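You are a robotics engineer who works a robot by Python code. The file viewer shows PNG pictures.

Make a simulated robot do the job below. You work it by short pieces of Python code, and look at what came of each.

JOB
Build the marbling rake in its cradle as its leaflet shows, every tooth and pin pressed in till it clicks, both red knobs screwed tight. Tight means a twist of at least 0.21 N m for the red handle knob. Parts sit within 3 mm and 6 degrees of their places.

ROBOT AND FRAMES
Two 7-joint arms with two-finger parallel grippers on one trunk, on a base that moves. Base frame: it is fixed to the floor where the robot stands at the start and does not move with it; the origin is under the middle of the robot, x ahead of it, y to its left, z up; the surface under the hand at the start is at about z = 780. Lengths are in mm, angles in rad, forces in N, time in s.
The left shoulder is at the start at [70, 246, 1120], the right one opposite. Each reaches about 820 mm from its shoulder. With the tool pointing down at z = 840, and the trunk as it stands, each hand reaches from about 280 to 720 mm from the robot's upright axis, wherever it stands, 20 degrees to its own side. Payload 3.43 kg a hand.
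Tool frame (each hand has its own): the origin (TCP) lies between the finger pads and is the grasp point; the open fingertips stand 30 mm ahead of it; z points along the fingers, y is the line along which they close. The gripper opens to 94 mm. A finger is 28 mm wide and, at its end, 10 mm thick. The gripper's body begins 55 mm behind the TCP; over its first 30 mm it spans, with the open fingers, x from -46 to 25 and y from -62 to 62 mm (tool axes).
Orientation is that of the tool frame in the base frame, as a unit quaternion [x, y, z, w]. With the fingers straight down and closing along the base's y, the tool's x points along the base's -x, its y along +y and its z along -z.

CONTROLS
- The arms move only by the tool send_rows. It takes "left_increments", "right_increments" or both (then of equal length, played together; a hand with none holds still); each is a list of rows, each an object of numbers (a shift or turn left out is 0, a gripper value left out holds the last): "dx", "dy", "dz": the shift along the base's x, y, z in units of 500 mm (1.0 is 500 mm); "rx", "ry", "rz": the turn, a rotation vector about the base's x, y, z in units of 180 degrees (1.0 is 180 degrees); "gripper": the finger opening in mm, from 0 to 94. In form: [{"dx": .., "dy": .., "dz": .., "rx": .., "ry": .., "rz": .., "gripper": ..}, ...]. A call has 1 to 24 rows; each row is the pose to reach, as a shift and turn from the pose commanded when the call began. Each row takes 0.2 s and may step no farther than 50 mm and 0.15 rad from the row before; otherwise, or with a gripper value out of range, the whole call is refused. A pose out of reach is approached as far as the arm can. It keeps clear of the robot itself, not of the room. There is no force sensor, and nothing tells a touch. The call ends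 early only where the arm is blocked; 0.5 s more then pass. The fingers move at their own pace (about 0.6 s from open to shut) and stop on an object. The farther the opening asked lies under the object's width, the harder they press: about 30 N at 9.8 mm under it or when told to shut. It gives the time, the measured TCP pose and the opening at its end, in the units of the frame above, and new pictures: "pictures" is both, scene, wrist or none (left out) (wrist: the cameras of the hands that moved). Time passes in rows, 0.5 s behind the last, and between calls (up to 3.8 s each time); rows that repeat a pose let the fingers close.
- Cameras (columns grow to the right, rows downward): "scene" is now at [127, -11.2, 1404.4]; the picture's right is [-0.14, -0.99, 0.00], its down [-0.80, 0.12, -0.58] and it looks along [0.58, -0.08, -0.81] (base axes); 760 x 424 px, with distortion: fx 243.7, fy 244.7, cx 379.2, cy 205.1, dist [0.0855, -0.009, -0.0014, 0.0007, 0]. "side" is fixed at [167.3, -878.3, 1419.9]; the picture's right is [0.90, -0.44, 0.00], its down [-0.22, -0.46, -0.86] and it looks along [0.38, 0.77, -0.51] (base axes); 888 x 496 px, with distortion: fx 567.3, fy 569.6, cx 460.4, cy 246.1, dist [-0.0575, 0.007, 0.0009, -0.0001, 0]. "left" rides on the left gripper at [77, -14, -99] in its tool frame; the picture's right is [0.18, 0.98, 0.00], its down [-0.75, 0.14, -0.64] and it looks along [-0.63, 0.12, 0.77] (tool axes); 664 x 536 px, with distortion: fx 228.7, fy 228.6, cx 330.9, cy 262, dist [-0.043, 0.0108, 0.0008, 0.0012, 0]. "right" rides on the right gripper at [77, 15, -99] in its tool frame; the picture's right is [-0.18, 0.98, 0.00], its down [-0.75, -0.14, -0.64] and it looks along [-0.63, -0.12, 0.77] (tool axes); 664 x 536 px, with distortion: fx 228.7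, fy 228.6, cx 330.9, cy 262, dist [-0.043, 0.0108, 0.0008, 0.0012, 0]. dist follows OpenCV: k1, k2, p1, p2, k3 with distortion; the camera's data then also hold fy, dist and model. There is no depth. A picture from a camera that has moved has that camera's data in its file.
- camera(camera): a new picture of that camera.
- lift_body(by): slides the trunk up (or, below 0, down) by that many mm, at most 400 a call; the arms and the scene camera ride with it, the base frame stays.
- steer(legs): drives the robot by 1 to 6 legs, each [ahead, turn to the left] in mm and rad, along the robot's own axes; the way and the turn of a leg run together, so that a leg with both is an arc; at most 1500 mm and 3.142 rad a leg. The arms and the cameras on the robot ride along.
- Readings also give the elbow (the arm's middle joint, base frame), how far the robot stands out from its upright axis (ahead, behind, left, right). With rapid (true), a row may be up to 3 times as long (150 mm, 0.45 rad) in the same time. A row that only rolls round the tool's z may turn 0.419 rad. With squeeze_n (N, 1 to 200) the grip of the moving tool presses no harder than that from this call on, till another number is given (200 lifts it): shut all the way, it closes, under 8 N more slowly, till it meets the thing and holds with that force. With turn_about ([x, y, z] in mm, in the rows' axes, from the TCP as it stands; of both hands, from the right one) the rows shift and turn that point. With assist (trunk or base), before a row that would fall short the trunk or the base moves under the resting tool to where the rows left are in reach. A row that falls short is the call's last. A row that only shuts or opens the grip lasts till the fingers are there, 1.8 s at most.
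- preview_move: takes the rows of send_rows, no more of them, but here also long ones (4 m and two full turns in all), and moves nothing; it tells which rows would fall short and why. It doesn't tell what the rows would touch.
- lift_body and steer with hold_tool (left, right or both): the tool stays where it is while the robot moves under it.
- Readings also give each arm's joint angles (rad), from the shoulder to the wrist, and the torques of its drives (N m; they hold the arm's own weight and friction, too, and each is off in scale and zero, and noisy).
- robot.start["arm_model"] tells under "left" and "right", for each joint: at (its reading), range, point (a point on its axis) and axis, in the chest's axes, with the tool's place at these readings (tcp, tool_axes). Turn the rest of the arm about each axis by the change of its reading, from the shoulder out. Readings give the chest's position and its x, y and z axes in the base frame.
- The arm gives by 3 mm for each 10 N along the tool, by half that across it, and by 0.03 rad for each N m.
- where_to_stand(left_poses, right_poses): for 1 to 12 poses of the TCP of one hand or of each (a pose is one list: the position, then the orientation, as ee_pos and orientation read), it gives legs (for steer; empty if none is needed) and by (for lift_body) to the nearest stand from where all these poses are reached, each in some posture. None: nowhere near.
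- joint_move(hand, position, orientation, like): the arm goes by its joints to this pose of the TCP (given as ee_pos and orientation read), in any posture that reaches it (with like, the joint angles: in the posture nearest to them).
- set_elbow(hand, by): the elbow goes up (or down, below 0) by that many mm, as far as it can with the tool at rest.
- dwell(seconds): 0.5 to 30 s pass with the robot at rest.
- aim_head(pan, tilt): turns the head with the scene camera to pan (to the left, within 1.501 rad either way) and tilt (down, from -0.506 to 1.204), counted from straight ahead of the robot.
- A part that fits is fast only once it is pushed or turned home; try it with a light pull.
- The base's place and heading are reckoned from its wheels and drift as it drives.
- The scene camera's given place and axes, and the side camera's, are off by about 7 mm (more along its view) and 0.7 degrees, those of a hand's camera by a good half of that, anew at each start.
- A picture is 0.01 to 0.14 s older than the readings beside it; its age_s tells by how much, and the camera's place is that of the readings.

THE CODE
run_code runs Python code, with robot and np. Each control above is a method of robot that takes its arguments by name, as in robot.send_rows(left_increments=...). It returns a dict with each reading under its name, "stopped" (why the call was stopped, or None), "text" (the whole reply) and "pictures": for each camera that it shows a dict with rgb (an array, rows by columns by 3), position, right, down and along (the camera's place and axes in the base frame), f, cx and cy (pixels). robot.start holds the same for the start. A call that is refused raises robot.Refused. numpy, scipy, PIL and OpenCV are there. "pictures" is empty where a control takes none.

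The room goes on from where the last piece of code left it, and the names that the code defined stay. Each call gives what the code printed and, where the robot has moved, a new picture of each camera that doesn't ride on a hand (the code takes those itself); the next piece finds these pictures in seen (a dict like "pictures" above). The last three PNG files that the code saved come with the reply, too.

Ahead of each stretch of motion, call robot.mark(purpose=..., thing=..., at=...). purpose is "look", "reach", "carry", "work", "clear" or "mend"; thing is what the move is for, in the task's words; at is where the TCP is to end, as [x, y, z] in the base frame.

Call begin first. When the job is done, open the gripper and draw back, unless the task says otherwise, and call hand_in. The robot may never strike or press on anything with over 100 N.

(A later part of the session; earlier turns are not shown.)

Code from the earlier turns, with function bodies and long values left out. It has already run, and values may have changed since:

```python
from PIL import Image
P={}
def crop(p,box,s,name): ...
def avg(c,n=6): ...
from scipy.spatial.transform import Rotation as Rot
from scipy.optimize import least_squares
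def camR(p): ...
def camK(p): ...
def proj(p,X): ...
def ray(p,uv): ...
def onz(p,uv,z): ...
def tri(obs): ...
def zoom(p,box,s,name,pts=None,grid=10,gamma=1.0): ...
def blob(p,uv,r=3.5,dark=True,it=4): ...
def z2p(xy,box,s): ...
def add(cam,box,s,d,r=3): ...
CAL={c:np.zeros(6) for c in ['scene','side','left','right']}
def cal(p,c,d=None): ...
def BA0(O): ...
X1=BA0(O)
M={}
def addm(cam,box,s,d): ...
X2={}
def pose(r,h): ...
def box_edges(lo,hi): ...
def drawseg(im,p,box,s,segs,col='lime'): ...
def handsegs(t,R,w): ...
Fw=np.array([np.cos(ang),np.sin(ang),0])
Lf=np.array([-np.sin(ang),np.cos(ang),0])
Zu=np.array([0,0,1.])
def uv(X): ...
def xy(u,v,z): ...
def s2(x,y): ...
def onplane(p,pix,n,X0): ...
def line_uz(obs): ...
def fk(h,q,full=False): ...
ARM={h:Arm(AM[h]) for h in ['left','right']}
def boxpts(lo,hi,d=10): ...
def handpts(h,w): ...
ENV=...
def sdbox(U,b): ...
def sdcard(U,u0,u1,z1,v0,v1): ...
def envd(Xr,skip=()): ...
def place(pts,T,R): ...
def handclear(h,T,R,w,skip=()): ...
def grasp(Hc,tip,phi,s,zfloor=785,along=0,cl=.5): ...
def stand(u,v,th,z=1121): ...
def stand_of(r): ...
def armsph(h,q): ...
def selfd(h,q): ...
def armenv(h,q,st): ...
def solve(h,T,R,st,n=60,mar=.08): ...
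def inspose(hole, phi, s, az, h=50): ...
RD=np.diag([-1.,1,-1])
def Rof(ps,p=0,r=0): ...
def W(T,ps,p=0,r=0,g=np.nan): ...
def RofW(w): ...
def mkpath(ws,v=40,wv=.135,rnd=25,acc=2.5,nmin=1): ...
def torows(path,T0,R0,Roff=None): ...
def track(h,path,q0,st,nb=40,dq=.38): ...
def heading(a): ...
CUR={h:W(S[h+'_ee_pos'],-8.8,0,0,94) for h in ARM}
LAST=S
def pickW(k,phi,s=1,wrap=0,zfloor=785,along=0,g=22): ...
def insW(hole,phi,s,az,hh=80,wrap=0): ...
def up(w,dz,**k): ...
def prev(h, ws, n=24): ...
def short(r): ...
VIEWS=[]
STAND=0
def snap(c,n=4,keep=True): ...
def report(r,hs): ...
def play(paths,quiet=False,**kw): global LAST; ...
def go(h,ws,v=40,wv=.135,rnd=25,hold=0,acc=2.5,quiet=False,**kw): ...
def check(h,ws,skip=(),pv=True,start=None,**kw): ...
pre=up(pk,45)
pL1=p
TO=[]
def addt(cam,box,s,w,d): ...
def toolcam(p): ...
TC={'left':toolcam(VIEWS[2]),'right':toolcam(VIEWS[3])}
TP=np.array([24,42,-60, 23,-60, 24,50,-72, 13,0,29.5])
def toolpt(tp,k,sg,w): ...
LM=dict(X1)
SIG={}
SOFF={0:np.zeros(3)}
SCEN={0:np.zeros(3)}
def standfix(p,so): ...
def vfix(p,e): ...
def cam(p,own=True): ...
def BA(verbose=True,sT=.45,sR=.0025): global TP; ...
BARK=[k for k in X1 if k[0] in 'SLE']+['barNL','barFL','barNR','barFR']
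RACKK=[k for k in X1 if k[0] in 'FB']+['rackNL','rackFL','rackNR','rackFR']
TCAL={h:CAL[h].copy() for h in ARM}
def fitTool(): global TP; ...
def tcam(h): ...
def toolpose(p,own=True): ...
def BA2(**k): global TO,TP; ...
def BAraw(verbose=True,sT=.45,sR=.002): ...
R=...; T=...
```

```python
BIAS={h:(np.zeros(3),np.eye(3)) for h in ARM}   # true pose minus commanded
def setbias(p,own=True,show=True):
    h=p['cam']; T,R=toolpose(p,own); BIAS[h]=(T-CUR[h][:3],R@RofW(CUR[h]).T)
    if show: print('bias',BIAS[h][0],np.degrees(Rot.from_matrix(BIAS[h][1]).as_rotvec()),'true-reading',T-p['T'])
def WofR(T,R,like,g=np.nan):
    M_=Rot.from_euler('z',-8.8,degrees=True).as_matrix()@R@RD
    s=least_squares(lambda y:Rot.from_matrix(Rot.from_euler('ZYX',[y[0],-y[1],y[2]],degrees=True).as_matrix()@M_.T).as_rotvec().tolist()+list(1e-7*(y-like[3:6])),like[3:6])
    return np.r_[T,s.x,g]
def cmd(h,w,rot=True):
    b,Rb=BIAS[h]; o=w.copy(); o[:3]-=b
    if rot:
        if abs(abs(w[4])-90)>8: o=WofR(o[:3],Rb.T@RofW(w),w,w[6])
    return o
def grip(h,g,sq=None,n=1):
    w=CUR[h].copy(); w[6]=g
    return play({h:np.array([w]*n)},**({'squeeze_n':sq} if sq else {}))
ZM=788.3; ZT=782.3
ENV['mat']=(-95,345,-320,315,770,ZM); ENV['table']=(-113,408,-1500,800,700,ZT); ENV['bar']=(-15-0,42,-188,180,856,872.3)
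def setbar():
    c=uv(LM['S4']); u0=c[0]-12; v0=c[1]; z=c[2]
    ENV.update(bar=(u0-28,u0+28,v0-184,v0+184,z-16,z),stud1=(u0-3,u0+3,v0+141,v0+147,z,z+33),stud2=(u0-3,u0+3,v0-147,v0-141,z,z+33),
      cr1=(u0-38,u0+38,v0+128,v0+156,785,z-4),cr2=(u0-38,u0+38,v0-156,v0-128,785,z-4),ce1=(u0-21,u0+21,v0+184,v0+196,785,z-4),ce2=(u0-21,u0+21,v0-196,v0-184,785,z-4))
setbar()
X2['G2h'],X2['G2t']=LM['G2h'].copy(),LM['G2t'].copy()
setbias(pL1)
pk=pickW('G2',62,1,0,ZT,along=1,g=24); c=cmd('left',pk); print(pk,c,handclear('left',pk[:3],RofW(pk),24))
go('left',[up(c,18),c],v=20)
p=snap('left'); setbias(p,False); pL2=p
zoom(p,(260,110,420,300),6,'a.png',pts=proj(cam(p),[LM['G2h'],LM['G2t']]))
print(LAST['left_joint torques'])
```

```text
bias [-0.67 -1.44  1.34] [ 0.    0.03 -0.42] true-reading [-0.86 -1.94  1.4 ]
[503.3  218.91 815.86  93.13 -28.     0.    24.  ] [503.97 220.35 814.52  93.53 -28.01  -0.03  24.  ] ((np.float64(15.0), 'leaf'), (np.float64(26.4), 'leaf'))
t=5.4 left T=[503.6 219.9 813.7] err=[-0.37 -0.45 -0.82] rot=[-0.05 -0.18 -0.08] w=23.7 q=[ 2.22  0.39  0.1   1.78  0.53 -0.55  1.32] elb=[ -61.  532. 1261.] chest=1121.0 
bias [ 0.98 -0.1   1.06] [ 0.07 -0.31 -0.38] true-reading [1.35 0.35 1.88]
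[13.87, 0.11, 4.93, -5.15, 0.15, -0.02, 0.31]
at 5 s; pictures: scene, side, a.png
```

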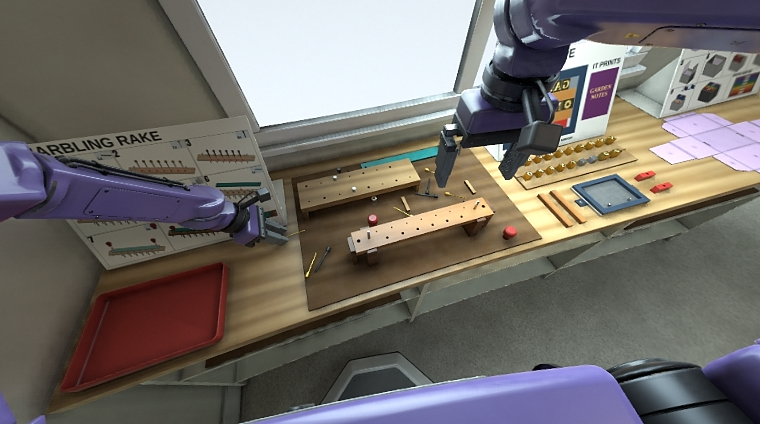

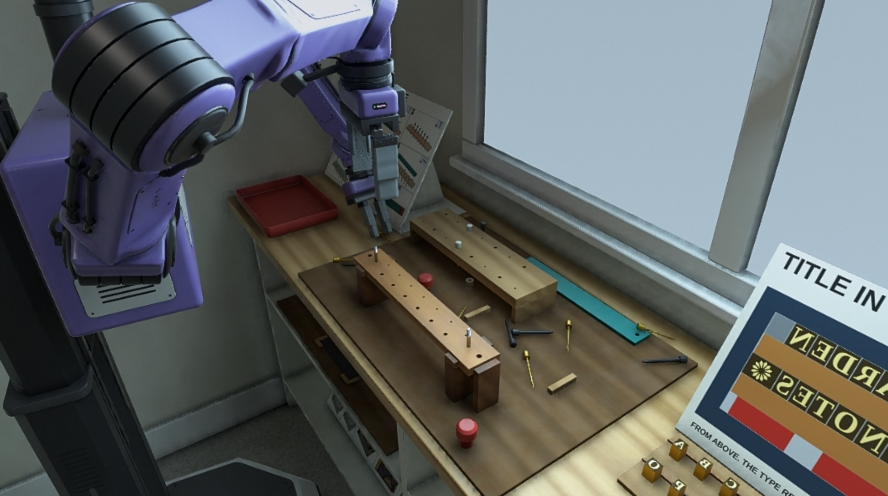

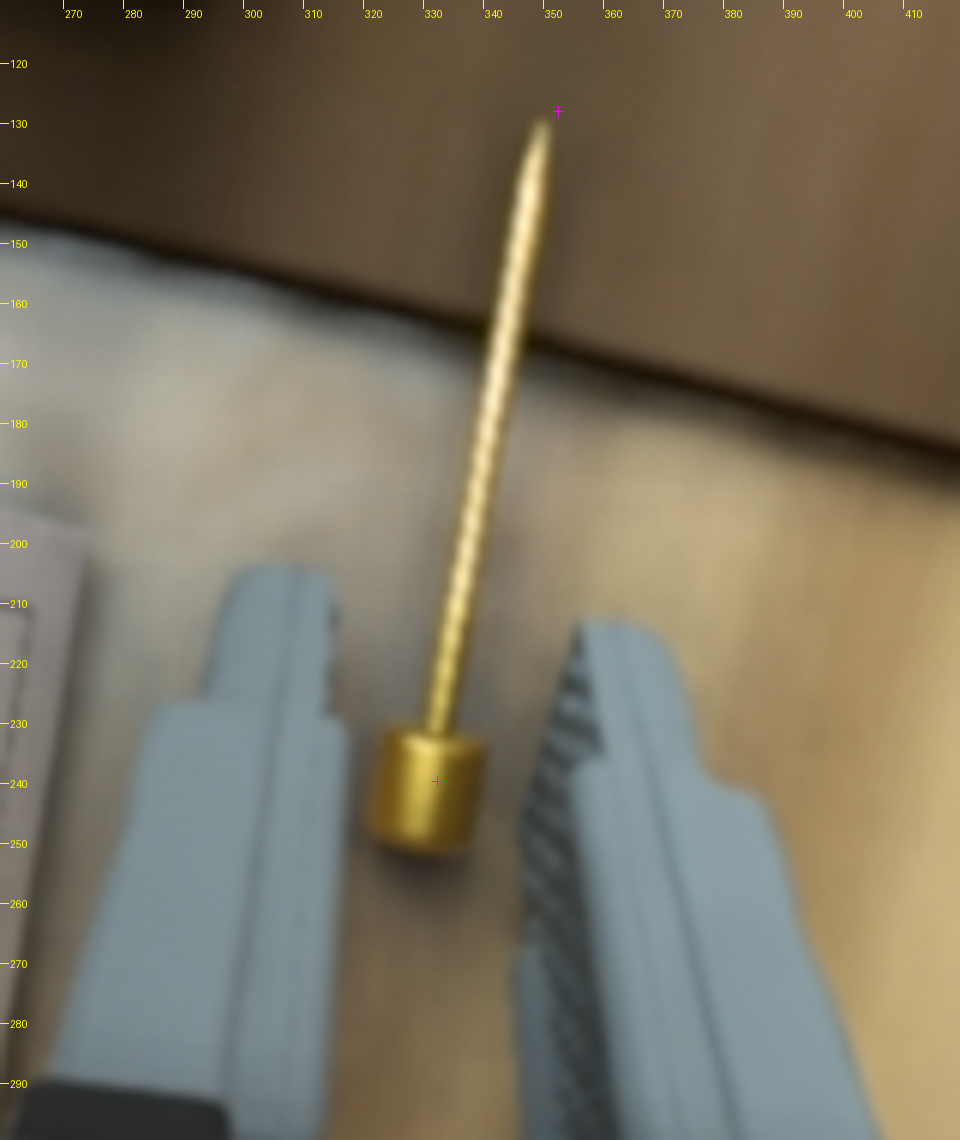

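```python
pL2['obs'].update(G2h=np.array(z2p((425,792),(260,110),6)),G2t=np.array(z2p((543,117),(260,110),6)))
pL1['cmd']=np.r_[pre]; pL2['cmd']=CUR['left'].copy()
grip('left',0,15)
p=snap('left'); pL3=p; p['cmd']=CUR['left'].copy()
zoom(p,(260,110,420,300),6,'a.png')
Image.fromarray(pL2['rgb']).resize((1328,1072),Image.BICUBIC).save('b.png')
```

```text
t=6.3 left T=[503.9 220.  813.5] err=[-0.07 -0.35 -1.02] rot=[-0.05 -0.18 -0.08] w=11.0 q=[ 2.22  0.39  0.1   1.78  0.53 -0.55  1.32] elb=[ -57.  533. 1262.] chest=1121.0
at 6 s; pictures: scene, side, a.png, b.png
```

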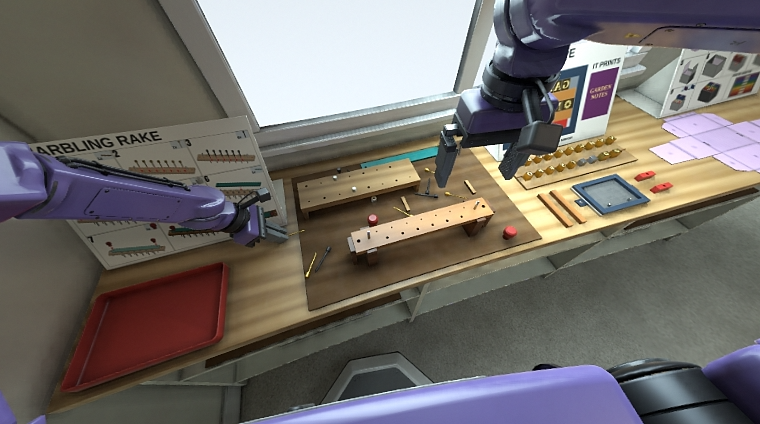

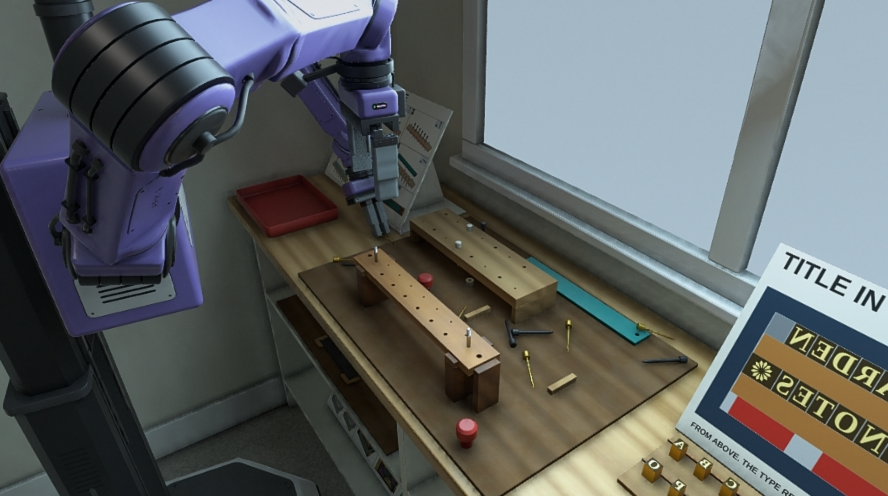

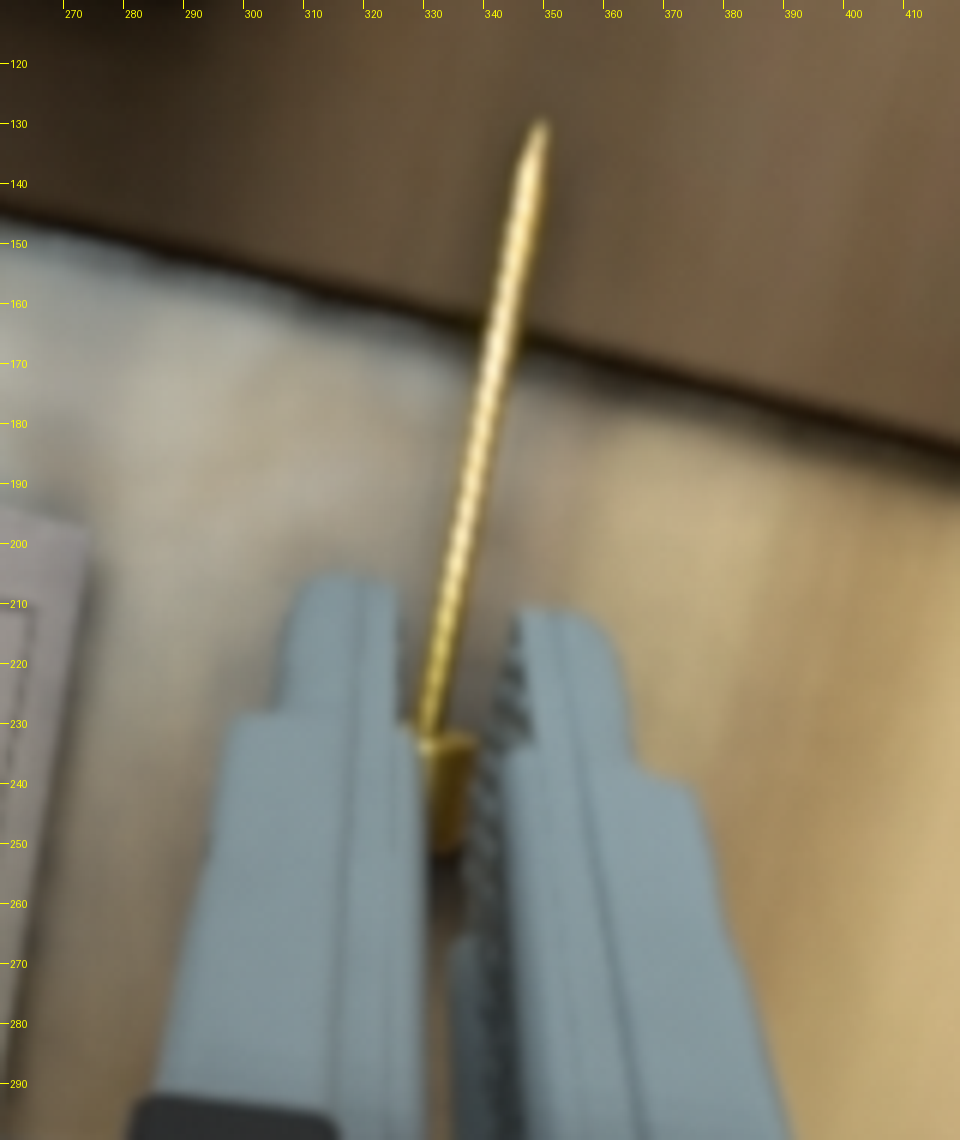

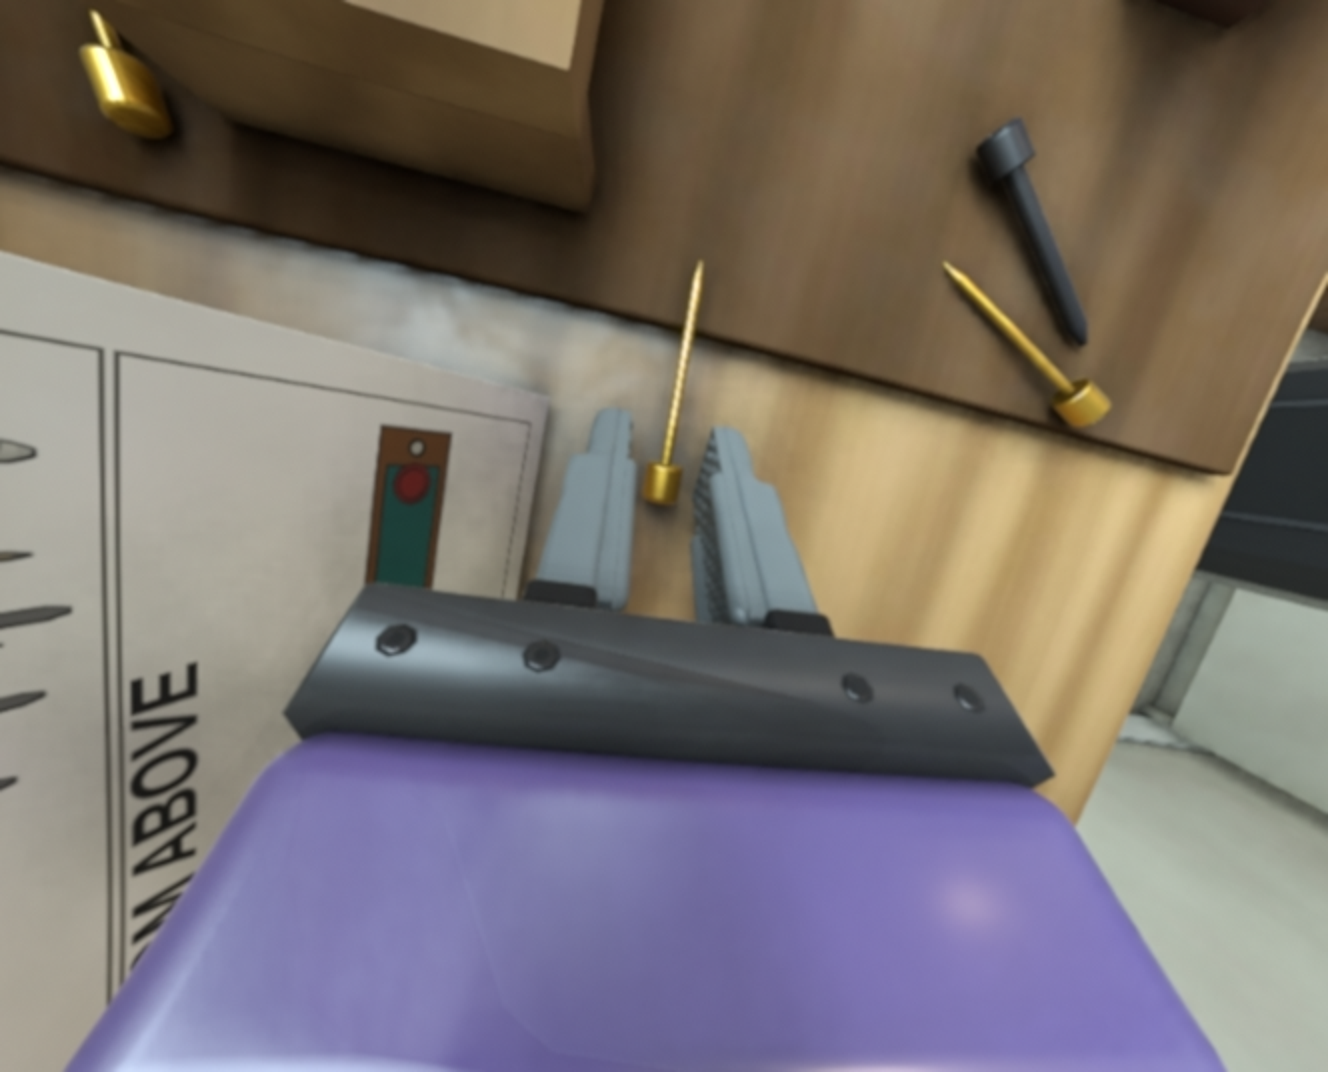

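```python
def rebase(p):
    if p['cam'] in ARM and 'given' not in p:
        p['given']={k:p[k] for k in('position','right','down','along')}; t=TC[p['cam']]
        p['position']=p['T']+p['R']@t['position']
        for k in('right','down','along'): p[k]=p['R']@t[k]
for v in VIEWS: rebase(v)
def snap(c,n=4,keep=True):
    p=avg(c,n); p['cam']=c; p['stand']=STAND; p['t']=LAST['t']; p['obs']={}
    if c in ARM: p['T'],p['R']=pose(LAST,c); p['w']=LAST[c+'_gripper_width']; p['cmd']=CUR[c].copy(); rebase(p)
    if keep: VIEWS.append(p); p['id']=len(VIEWS)-1
    return p
def tcam(h): return cal(TC[h],h)
pL2['obs'].update({k:np.array(z2p(v,(0,0),2)) for k,v in dict(G1h=(1081,402),G1t=(944,262),K1h=(1005,150),K1t=(1083,343),G3h=(127,92),rackNL=(571,70)).items()})
BA()
for k in ['G2h','G2t','G1h','G1t','K1h','K1t','G3h','matFL','matNL','F1','S1','S7']: print(k,LM[k],uv(LM[k]))
print(np.linalg.norm(LM['G2h']-LM['G2t']),np.linalg.norm(LM['G1h']-LM['G1t']),np.linalg.norm(LM['K1h']-LM['K1t']))
T,R=toolpose(pL2); hh=R.T@(LM['G2h']-T); tt=R.T@(LM['G2t']-T); print(hh,tt)
def holdW(hh,tt,target,az,like=None,g=0):
    # tool pose that holds the part's axis (head hh -> tip tt, tool frame) straight down with the tip at target
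    a=(tt-hh)/np.linalg.norm(tt-hh); n=np.array([0,0,1.])-a*a[2]; n/=np.linalg.norm(n)
    d=np.cos(np.radians(az))*Fw+np.sin(np.radians(az))*Lf
    R=np.c_[-Zu,d,np.cross(-Zu,d)]@np.c_[a,n,np.cross(a,n)].T
    s=1 if a[0]>0 else -1; phi=np.degrees(np.arccos(a[2]))
    return WofR(target-R@tt,R,W([0,0,0],az if s>0 else az+180,s*phi) if like is None else like,g)
hh[1]=tt[1]=0; HH,TT=hh,tt
for az in (-15,-25,-35):
    iw=holdW(hh,tt,LM['S1']+[0,0,10],az); print(az,iw)
    setbar(); check('left',[up(CUR['left'],70),W(xy(60,260,975),45,10),up(iw,25),iw,up(iw,-32)])
    print(handclear('left',up(iw,-32)[:3],RofW(iw),20))
```

```text
rms 0.56 TP [ 24.13  39.42 -64.65  21.66 -64.62  23.56  46.96 -74.91  13.3    1.21  29.54]
scene [ 3.34 -1.14  7.17] [ 0.45 -0.32  0.23] +- [1.6  1.59 1.18]
side [ 4.15 -0.93 -5.53] [ 0.07  0.25 -0.13] +- [1.78 2.06 1.99]
left [-2.1   0.81  0.57] [0.26 0.55 0.09] +- [0.3  0.57 0.91]
right [-4.59  3.61  3.04] [-0.33  0.27 -0.32] +- [0.25 0.57 0.9 ]
0 scene [0. 0. 0.] [0. 0. 0.] px 0.22 []
1 side [0. 0. 0.] [0. 0. 0.] px 0.19 []
2 left [-0.12 -0.01 -0.1 ] [ 0.06  0.07 -0.  ] px 0.25 [('rackNL', 1.3)]
3 right [0.03 0.18 0.17] [ 0.05 -0.04  0.04] px 0.34 [('T2', 3.0), ('G5t', 1.4)]
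4 left [-0.38 -0.51  0.13] [-0.06 -0.02 -0.16] px 0.25 []
5 left [ 0.39  0.46 -0.18] [0.02 0.07 0.01] px 0.24 []
S4 [ 455.68 -167.07  870.46] [0.62 0.54 1.1 ]
G2h [504.44 215.43 785.37] [120.9  366.25 785.37]
G2t [518.9  148.61 790.92] [124.96 298.   790.92]
G1h [382.17 137.1  793.82] [-11.92 307.54 793.82]
G1t [446.61 116.38 788.53] [ 48.59 277.21 788.53]
K1h [446.3   83.3  793.31] [ 43.22 244.57 793.31]
K1t [388.33 118.11 789.64] [ -8.74 287.83 789.64]
G3h [671.09 170.57 791.31] [278.72 296.42 791.31]
matFL [731.91 202.37 785.98] [343.68 318.54 785.98]
matNL [299.54 130.59 786.55] [-94.57 313.75 786.55]
F1 [578.51 127.26 842.29] [180.6  267.78 842.29]
S1 [436.8  -48.02 870.45] [ 13.74 116.24 870.45]
S7 [ 474.6  -285.7   870.46] [  14.74 -124.42  870.46]
68.59882984327392 67.89687906372048 67.71504299559068
[-8.91  0.67 27.15] [54.04  0.75 54.42]
-15 [408.51 -44.95 951.67 -15.    66.58   0.     0.  ]
25 rows; fingers (np.float64(5.6), 'stud1') 24 body (np.float64(29.1), 'leaf') 0 OK
((np.float64(-1.6), 'stud1'), (np.float64(59.1), 'bar'))
-25 [409.47 -40.08 951.67 -25.    66.58   0.     0.  ]
26 rows; fingers (np.float64(1.6), 'stud1') 25 body (np.float64(29.1), 'leaf') 0 OK
((np.float64(-1.0), 'stud1'), (np.float64(54.8), 'bar'))
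-35 [411.26 -35.46 951.67 -35.    66.58   0.     0.  ]
27 rows; fingers (np.float64(0.1), 'stud1') 26 body (np.float64(29.2), 'leaf') 0 OK
((np.float64(0.1), 'stud1'), (np.float64(52.2), 'bar'))
at 6 s; pictures: scene, side
```

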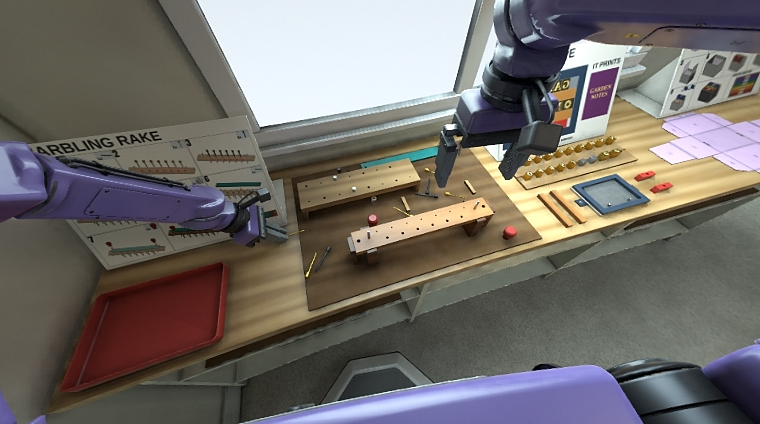

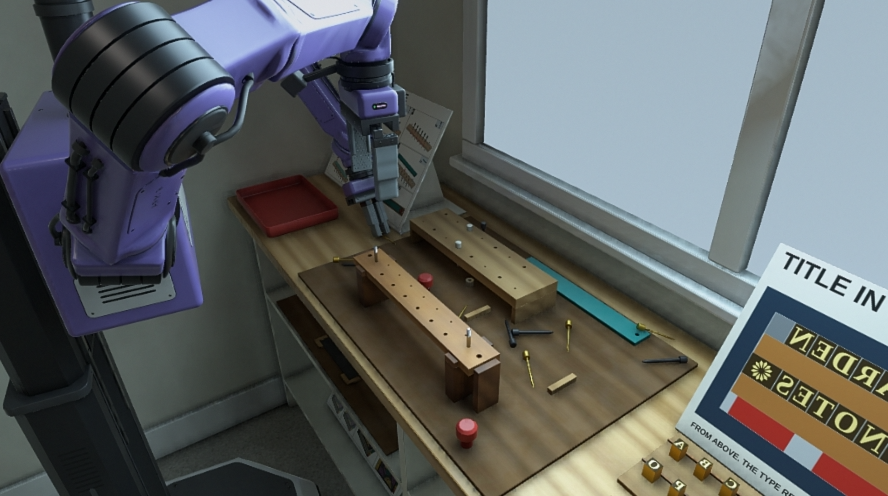

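```python
HELD={'left':None,'right':None}
def check(h,ws,skip=(),pv=True,start=None,i0=0,**kw):
    p=mkpath([CUR[h] if start is None else start]+list(ws),**kw); p0=p; p=p[i0:]
    c=[handclear(h,w[:3],RofW(w),max(w[6],11),skip) for w in p]
    f=min(range(len(p)),key=lambda i:c[i][0][0]); b=min(range(len(p)),key=lambda i:c[i][1][0])
    s=f'{len(p0)} rows; fingers {c[f][0][0]} {c[f][0][1]} @{f+i0}; body {c[b][1][0]} {c[b][1][1]} @{b+i0}'
    if HELD[h] is not None:
        e=[envd(place(HELD[h],w[:3],RofW(w)),skip) for w in p0]; s+=' held '+str([int(x[0]) for x in e])
    print(s,short(prev(h,ws)) if pv else '')
def rod(hh,tt,r=3): return np.c_[np.linspace(hh,tt,10),np.r_[6,[r]*8,0]]
ZM=786.5; ZT=780.3; ENV['mat']=(-95,345,-320,315,770,ZM); ENV['table']=(-113,408,-1500,800,700,ZT)
HELD['left']=rod(HH,TT)
iw=holdW(HH,TT,LM['S2']+[0,0,10],-25)
ws=[up(CUR['left'],75),W(xy(40,230,1000),35,20),up(iw,35),iw]
check('left',ws+[up(iw,-32)]); check('left',ws,pv=False)
robot.mark(purpose='carry',thing='brass tooth',at=up(iw,-32)[:3].tolist())
side0=P['side']
go('left',ws)
pa=snap('left'); pb=snap('side'); pc=snap('right')
T,R=toolpose(pa); tip=T+R@TT; head=T+R@HH
zoom(pa,(100,40,600,320),3.4,'a.png',pts=proj(cam(pa),[tip,head]+[LM[k] for k in X1]),grid=20)
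zoom(pb,(340,200,460,320),10,'b.png',pts=proj(cam(pb),[tip,head,LM['S2']]),gamma=.7)
zoom(pc,(340,100,500,260),7,'c.png',pts=proj(cam(pc),[tip,head,LM['S2']]))
```

```text
26 rows; fingers 23.1 leaf @0; body 29.2 leaf @0 held [7, 31, 36, 51, 66, 78, 83, 72, 64, 60, 59, 61, 65, 61, 55, 45, 33, 22, 14, 15, 27, 43, 39, 9, -9, -9] OK
25 rows; fingers 23.1 leaf @0; body 29.2 leaf @0 held [8, 31, 36, 52, 66, 79, 82, 71, 64, 60, 59, 62, 65, 60, 54, 43, 32, 21, 14, 16, 29, 44, 37, 17, 10] 
t=14.0 left T=[413.6 -80.2 951.2] err=[-2.06 -0.36 -0.47] rot=[-0.04  0.07 -0.06] w=10.9 q=[ 1.91  0.06  1.09  2.19 -2.1  -1.81  2.72] elb=[ -30.  409. 1204.] chest=1119.1
at 14 s; pictures: scene, side, a.png, b.png, c.png
```

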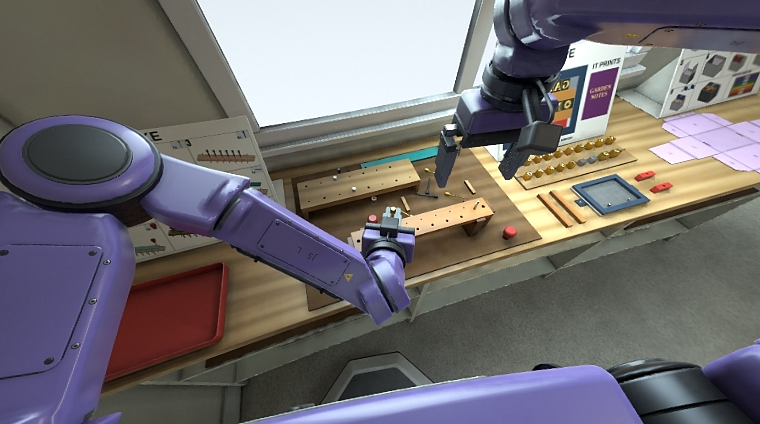

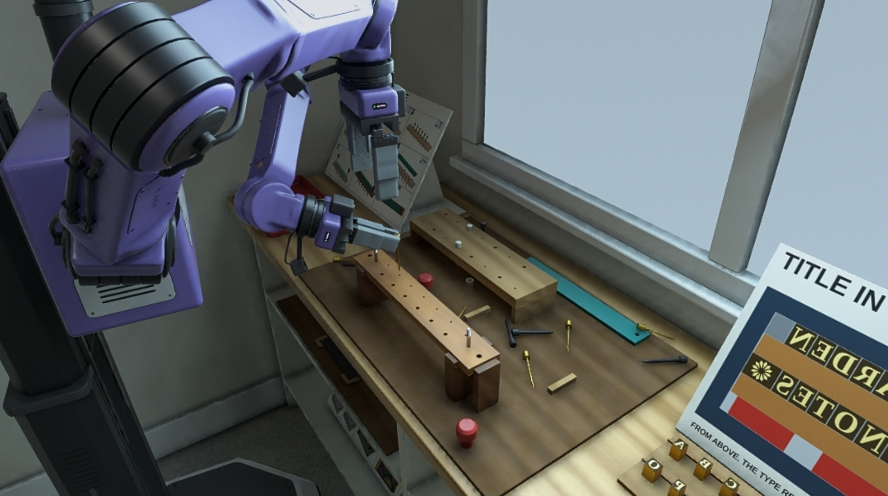

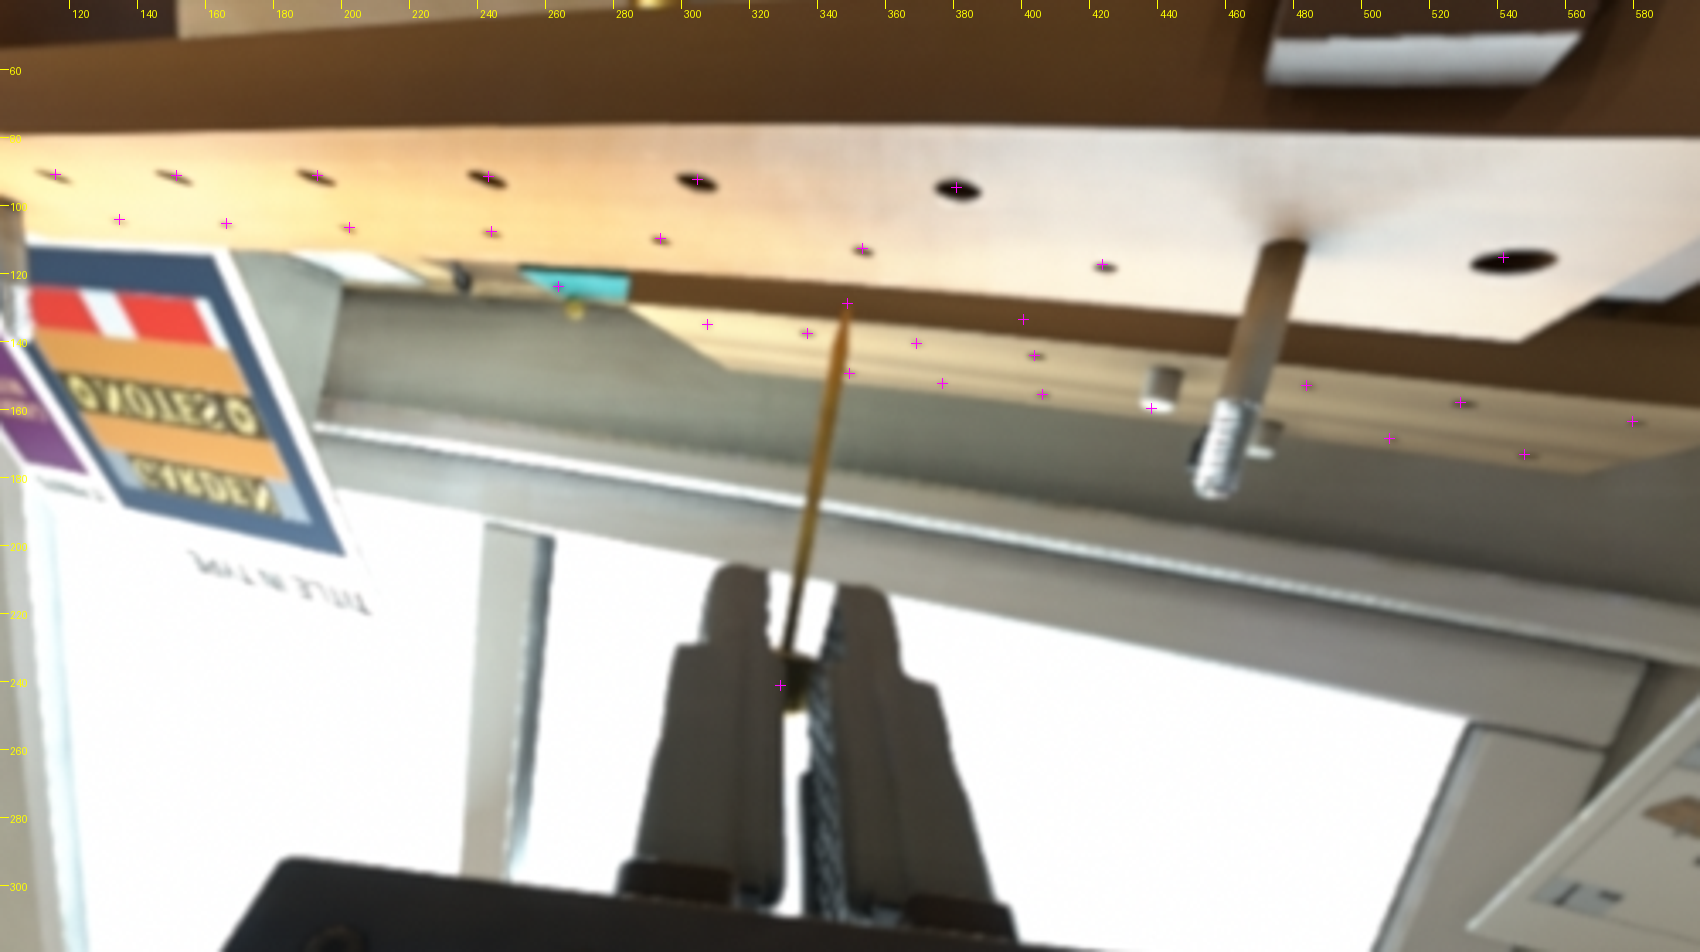

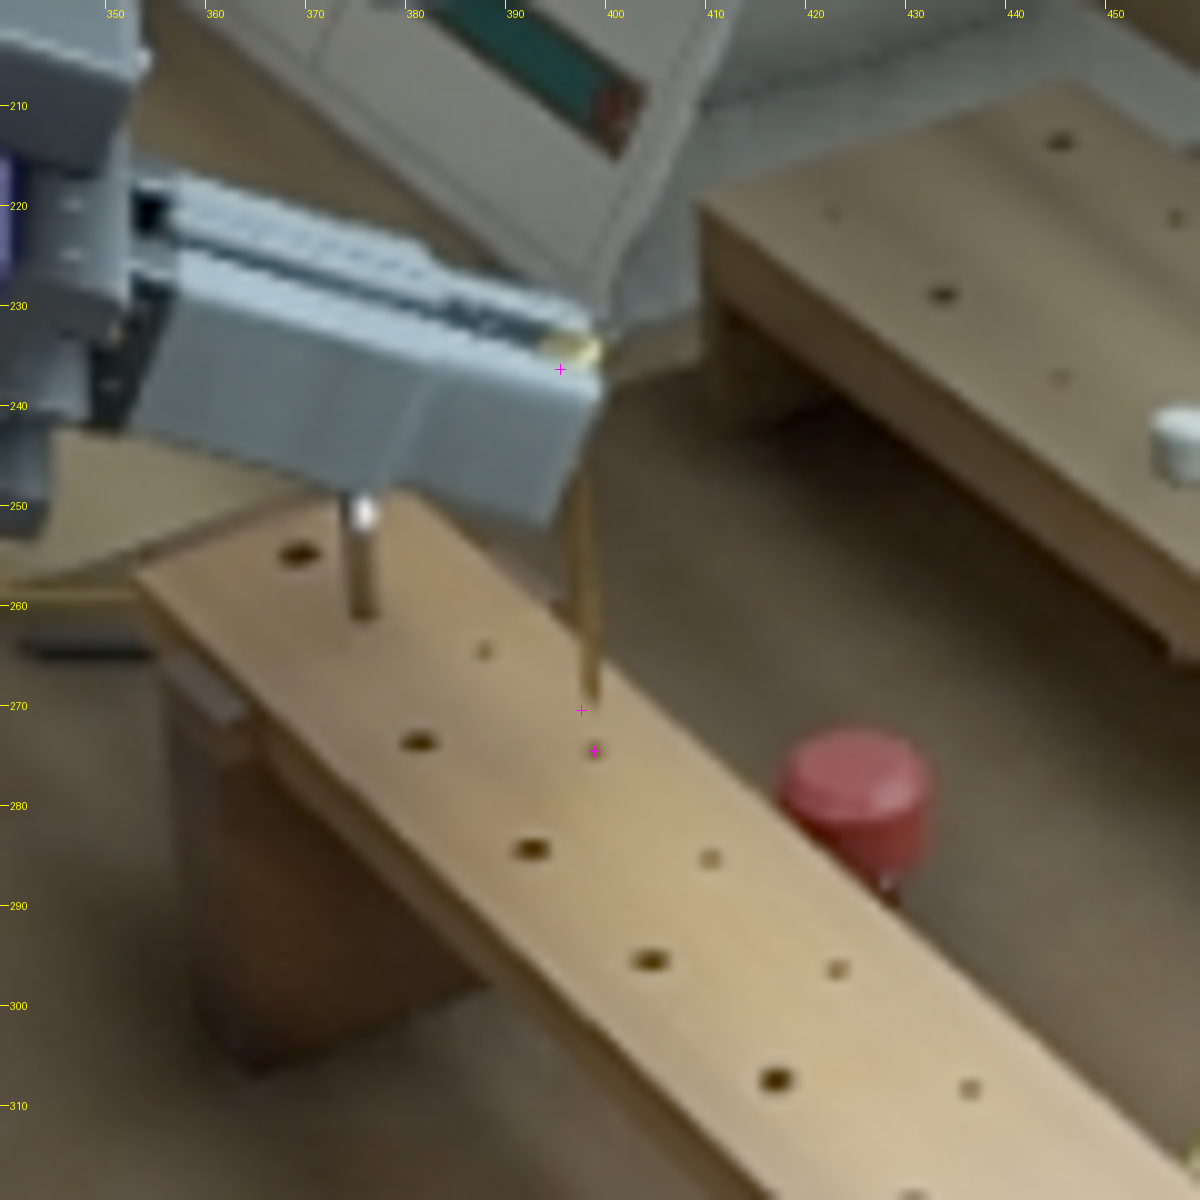

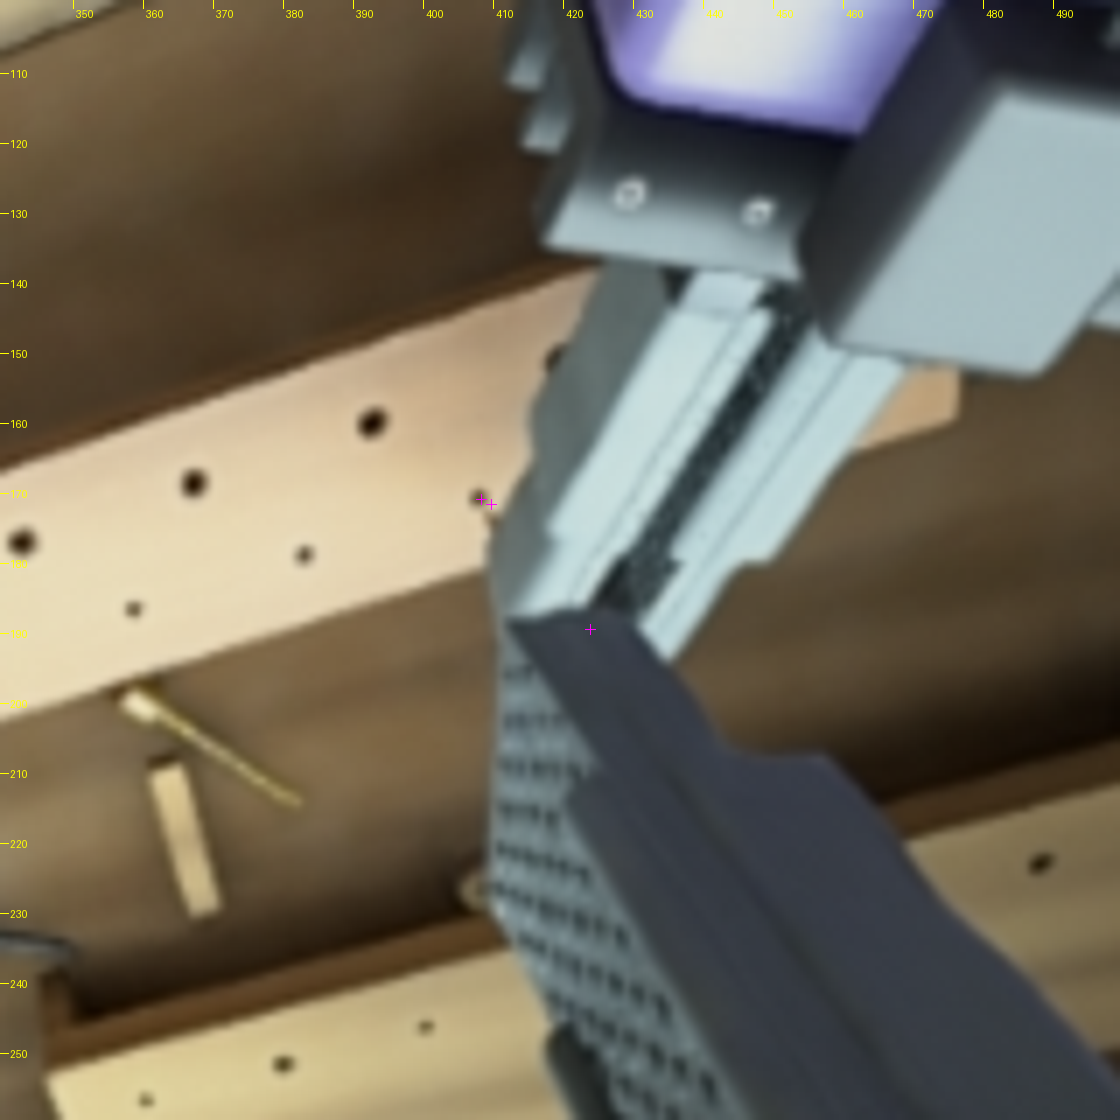

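```python
from scipy.ndimage import map_coordinates
HR={k:(1.9 if k[0]=='S' else 3.4 if k[0]=='L' else 4.3 if k[0]=='E' else 3 if k[0]=='T' else (1.9 if int(k[1])%2==(1 if k[0]=='F' and int(k[1])<4 else 0) else 3.4)) for k in X1}
FILLED=set()
def holefit(p,c,k,shift=np.zeros(2)):
    X=LM[k]; c0=proj(c,X)[0]
    if ((X-c['position'])@c['along'])<20: return None
    A=(proj(c,[X+[1,0,0],X+[0,1,0]])-c0).T; Sg=A@A.T*HR[k]**2
    ev,V=np.linalg.eigh(Sg); ax=np.sqrt(ev)+1.7; g=p['rgb'].astype(float).mean(2); u=c0+shift
    for it in range(6):
        n=int(ax.max()+4); x0,y0=int(round(u[0])),int(round(u[1]))
        if x0-n<0 or y0-n<0 or x0+n>=g.shape[1] or y0+n>=g.shape[0]: return None
        yy,xx=np.mgrid[y0-n:y0+n+1,x0-n:x0+n+1]; D=np.stack([xx-u[0],yy-u[1]],-1)@V; w=g[yy,xx]
        r1=np.linalg.norm(D/ax,axis=-1); r2=np.linalg.norm(D/(ax+2),axis=-1); ring=(r1>1)&(r2<1)
        bg=np.median(w[ring]); s=bg-w; m=s[r1<1].max()
        if m<10: return None
        s=np.clip(s-.2*m,0,None)*np.clip((1-r1)*4+.5,0,1); u=np.array([(s*xx).sum(),(s*yy).sum()])/s.sum()
    if np.percentile(np.abs(w[ring]-bg),90)>.3*m or np.linalg.norm(u-c0-shift)>3+ax.min(): return None
    return u
def holes(p,keys=None,shift=np.zeros(2),show=True):
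    c=cam(p); o={}
    for k in (keys or X1):
        if k in FILLED: continue
        u=holefit(p,c,k,np.array(shift,float))
        if u is not None: o[k]=u
    if show: print({k:(o[k]-proj(c,LM[k])[0]).round(1).tolist() for k in o})
    p['obs'].update(o); return o
def linefit(p,a,b,hw,bg=None,n=40,mode='rgb',it=2):
    img=p['rgb'].astype(float); a=np.array(a,float); b=np.array(b,float)
    for _ in range(it):
        d=(b-a)/np.linalg.norm(b-a); nn=np.array([-d[1],d[0]]); t=np.linspace(0,1,n); s=np.arange(-hw-2,hw+2.01,.25)
        G=a+t[:,None,None]*(b-a)+s[None,:,None]*nn
        samp=lambda im:np.stack([map_coordinates(im[...,i],[G[...,1],G[...,0]],order=1) for i in range(3)],-1)
        I=samp(img)
        if bg is not None:
            B=samp(bg.astype(float)); out=np.abs(s)>hw; B=B*(I[:,out].mean(1)/B[:,out].mean(1))[:,None]
        else:
            l=I[:,s<-hw].mean(1); r=I[:,s>hw].mean(1); f=np.clip((s+1)/2,0,1)[None,:,None]; B=l[:,None]*(1-f)+r[:,None]*f
        D=np.linalg.norm(I-B,axis=-1); D[:,np.abs(s)>hw]=0; m=D.max(1)
        Wt=np.clip((D/m[:,None]-.25)/.35,0,1); off=(Wt*s).sum(1)/Wt.sum(1); wd=Wt.sum(1)*.25
        w0=np.minimum(m/30,1); w=w0.copy()
        for j in range(8):
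            co=np.polyfit(t,off,1,w=w); e=off-np.polyval(co,t); w=w0/np.sqrt(1+(e/.2)**2)
        a,b=a+nn*co[1],b+nn*(co[0]+co[1])
    return a,b,float(np.median(np.abs(e))),float(np.median(wd))
holes(pa); BA()
setbias(pa); print('cmd',CUR['left'][:3],'reading',pa['T'],'true',toolpose(pa)[0])
T,R=toolpose(pa); seg=lambda f:T+R@(HH+f*(TT-HH))
La=linefit(pa,*proj(cam(pa),[seg(.35),seg(.93)]),4.5); print(La,proj(cam(pa),[seg(.35),seg(.93)]))
pb['obs']={}; Ls=linefit(pb,*proj(cam(pb),[seg(.42),seg(.93)]),3,bg=side0['rgb']); print(Ls,proj(cam(pb),[seg(.42),seg(.93)]))
im=zoom(pa,(320,100,380,240),10,'a.png',pts=[La[0],La[1]]); zoom(pb,(380,235,420,285),24,'b.png',pts=[Ls[0],Ls[1]],gamma=.7)
```

```text
{'S1': [0.9, 1.0], 'S2': [0.3, 0.9], 'S3': [-0.0, 0.8], 'S4': [0.1, 0.8], 'S5': [-0.2, 0.7], 'S6': [-0.3, 0.5], 'S7': [-0.1, 0.8], 'L1': [0.4, 0.9], 'L2': [0.1, 0.9], 'L3': [-0.3, 0.9], 'L4': [-0.4, 0.7], 'L5': [-0.6, 0.7], 'L6': [-0.5, 0.7], 'E1': [3.1, 1.2], 'F2': [1.2, 0.6], 'F3': [0.7, 0.4], 'F5': [0.6, 0.3]}
rms 0.56 TP [ 24.24  39.39 -64.26  21.64 -64.23  23.64  46.94 -74.5   13.32   1.23  30.01]
scene [ 3.38 -1.14  7.35] [ 0.44 -0.32  0.25] +- [1.44 1.5  1.  ]
side [ 3.25 -1.3  -4.74] [ 0.06  0.28 -0.12] +- [1.58 1.57 1.84]
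left [-2.02  0.48  0.85] [0.26 0.51 0.11] +- [0.26 0.5  0.5 ]
right [-4.62  3.28  3.31] [-0.34  0.28 -0.31] +- [0.24 0.51 0.52]
1 side [0. 0. 0.] [0. 0. 0.] px 0.19 []
2 left [-0.15 -0.02 -0.1 ] [ 0.06  0.08 -0.  ] px 0.25 [('rackNL', 1.3)]
3 right [-0.08  0.29  0.28] [ 0.07 -0.04  0.03] px 0.36 [('T2', 3.0), ('G5t', 1.4)]
4 left [-0.5  -0.42  0.22] [-0.06 -0.   -0.18] px 0.25 []
5 left [ 0.27  0.54 -0.05] [ 0.01  0.09 -0.02] px 0.25 []
7 left [ 0.38 -0.28 -0.33] [-0.03 -0.01 -0.05] px 0.04 []
S4 [ 455.37 -166.78  870.71] [0.49 0.4  0.48]
bias [-1.68 -0.64 -0.81] [-0.06  0.06 -0.11] true-reading [ 0.38 -0.28 -0.33]
cmd [415.66 -79.84 951.67] reading [413.6 -80.2 951.2] true [413.98 -80.48 950.87]
(array([335.55, 204.78]), array([347.4 , 137.57]), 0.04950888761140915, 4.82347123840715) [[335.53 204.78]
 [347.3  137.56]]
(array([397.5 , 251.31]), array([398.62, 268.52]), 0.053384954221159936, 3.3337484514377627) [[396.93 251.35]
 [397.98 268.56]]
at 14 s; pictures: a.png, b.png
```

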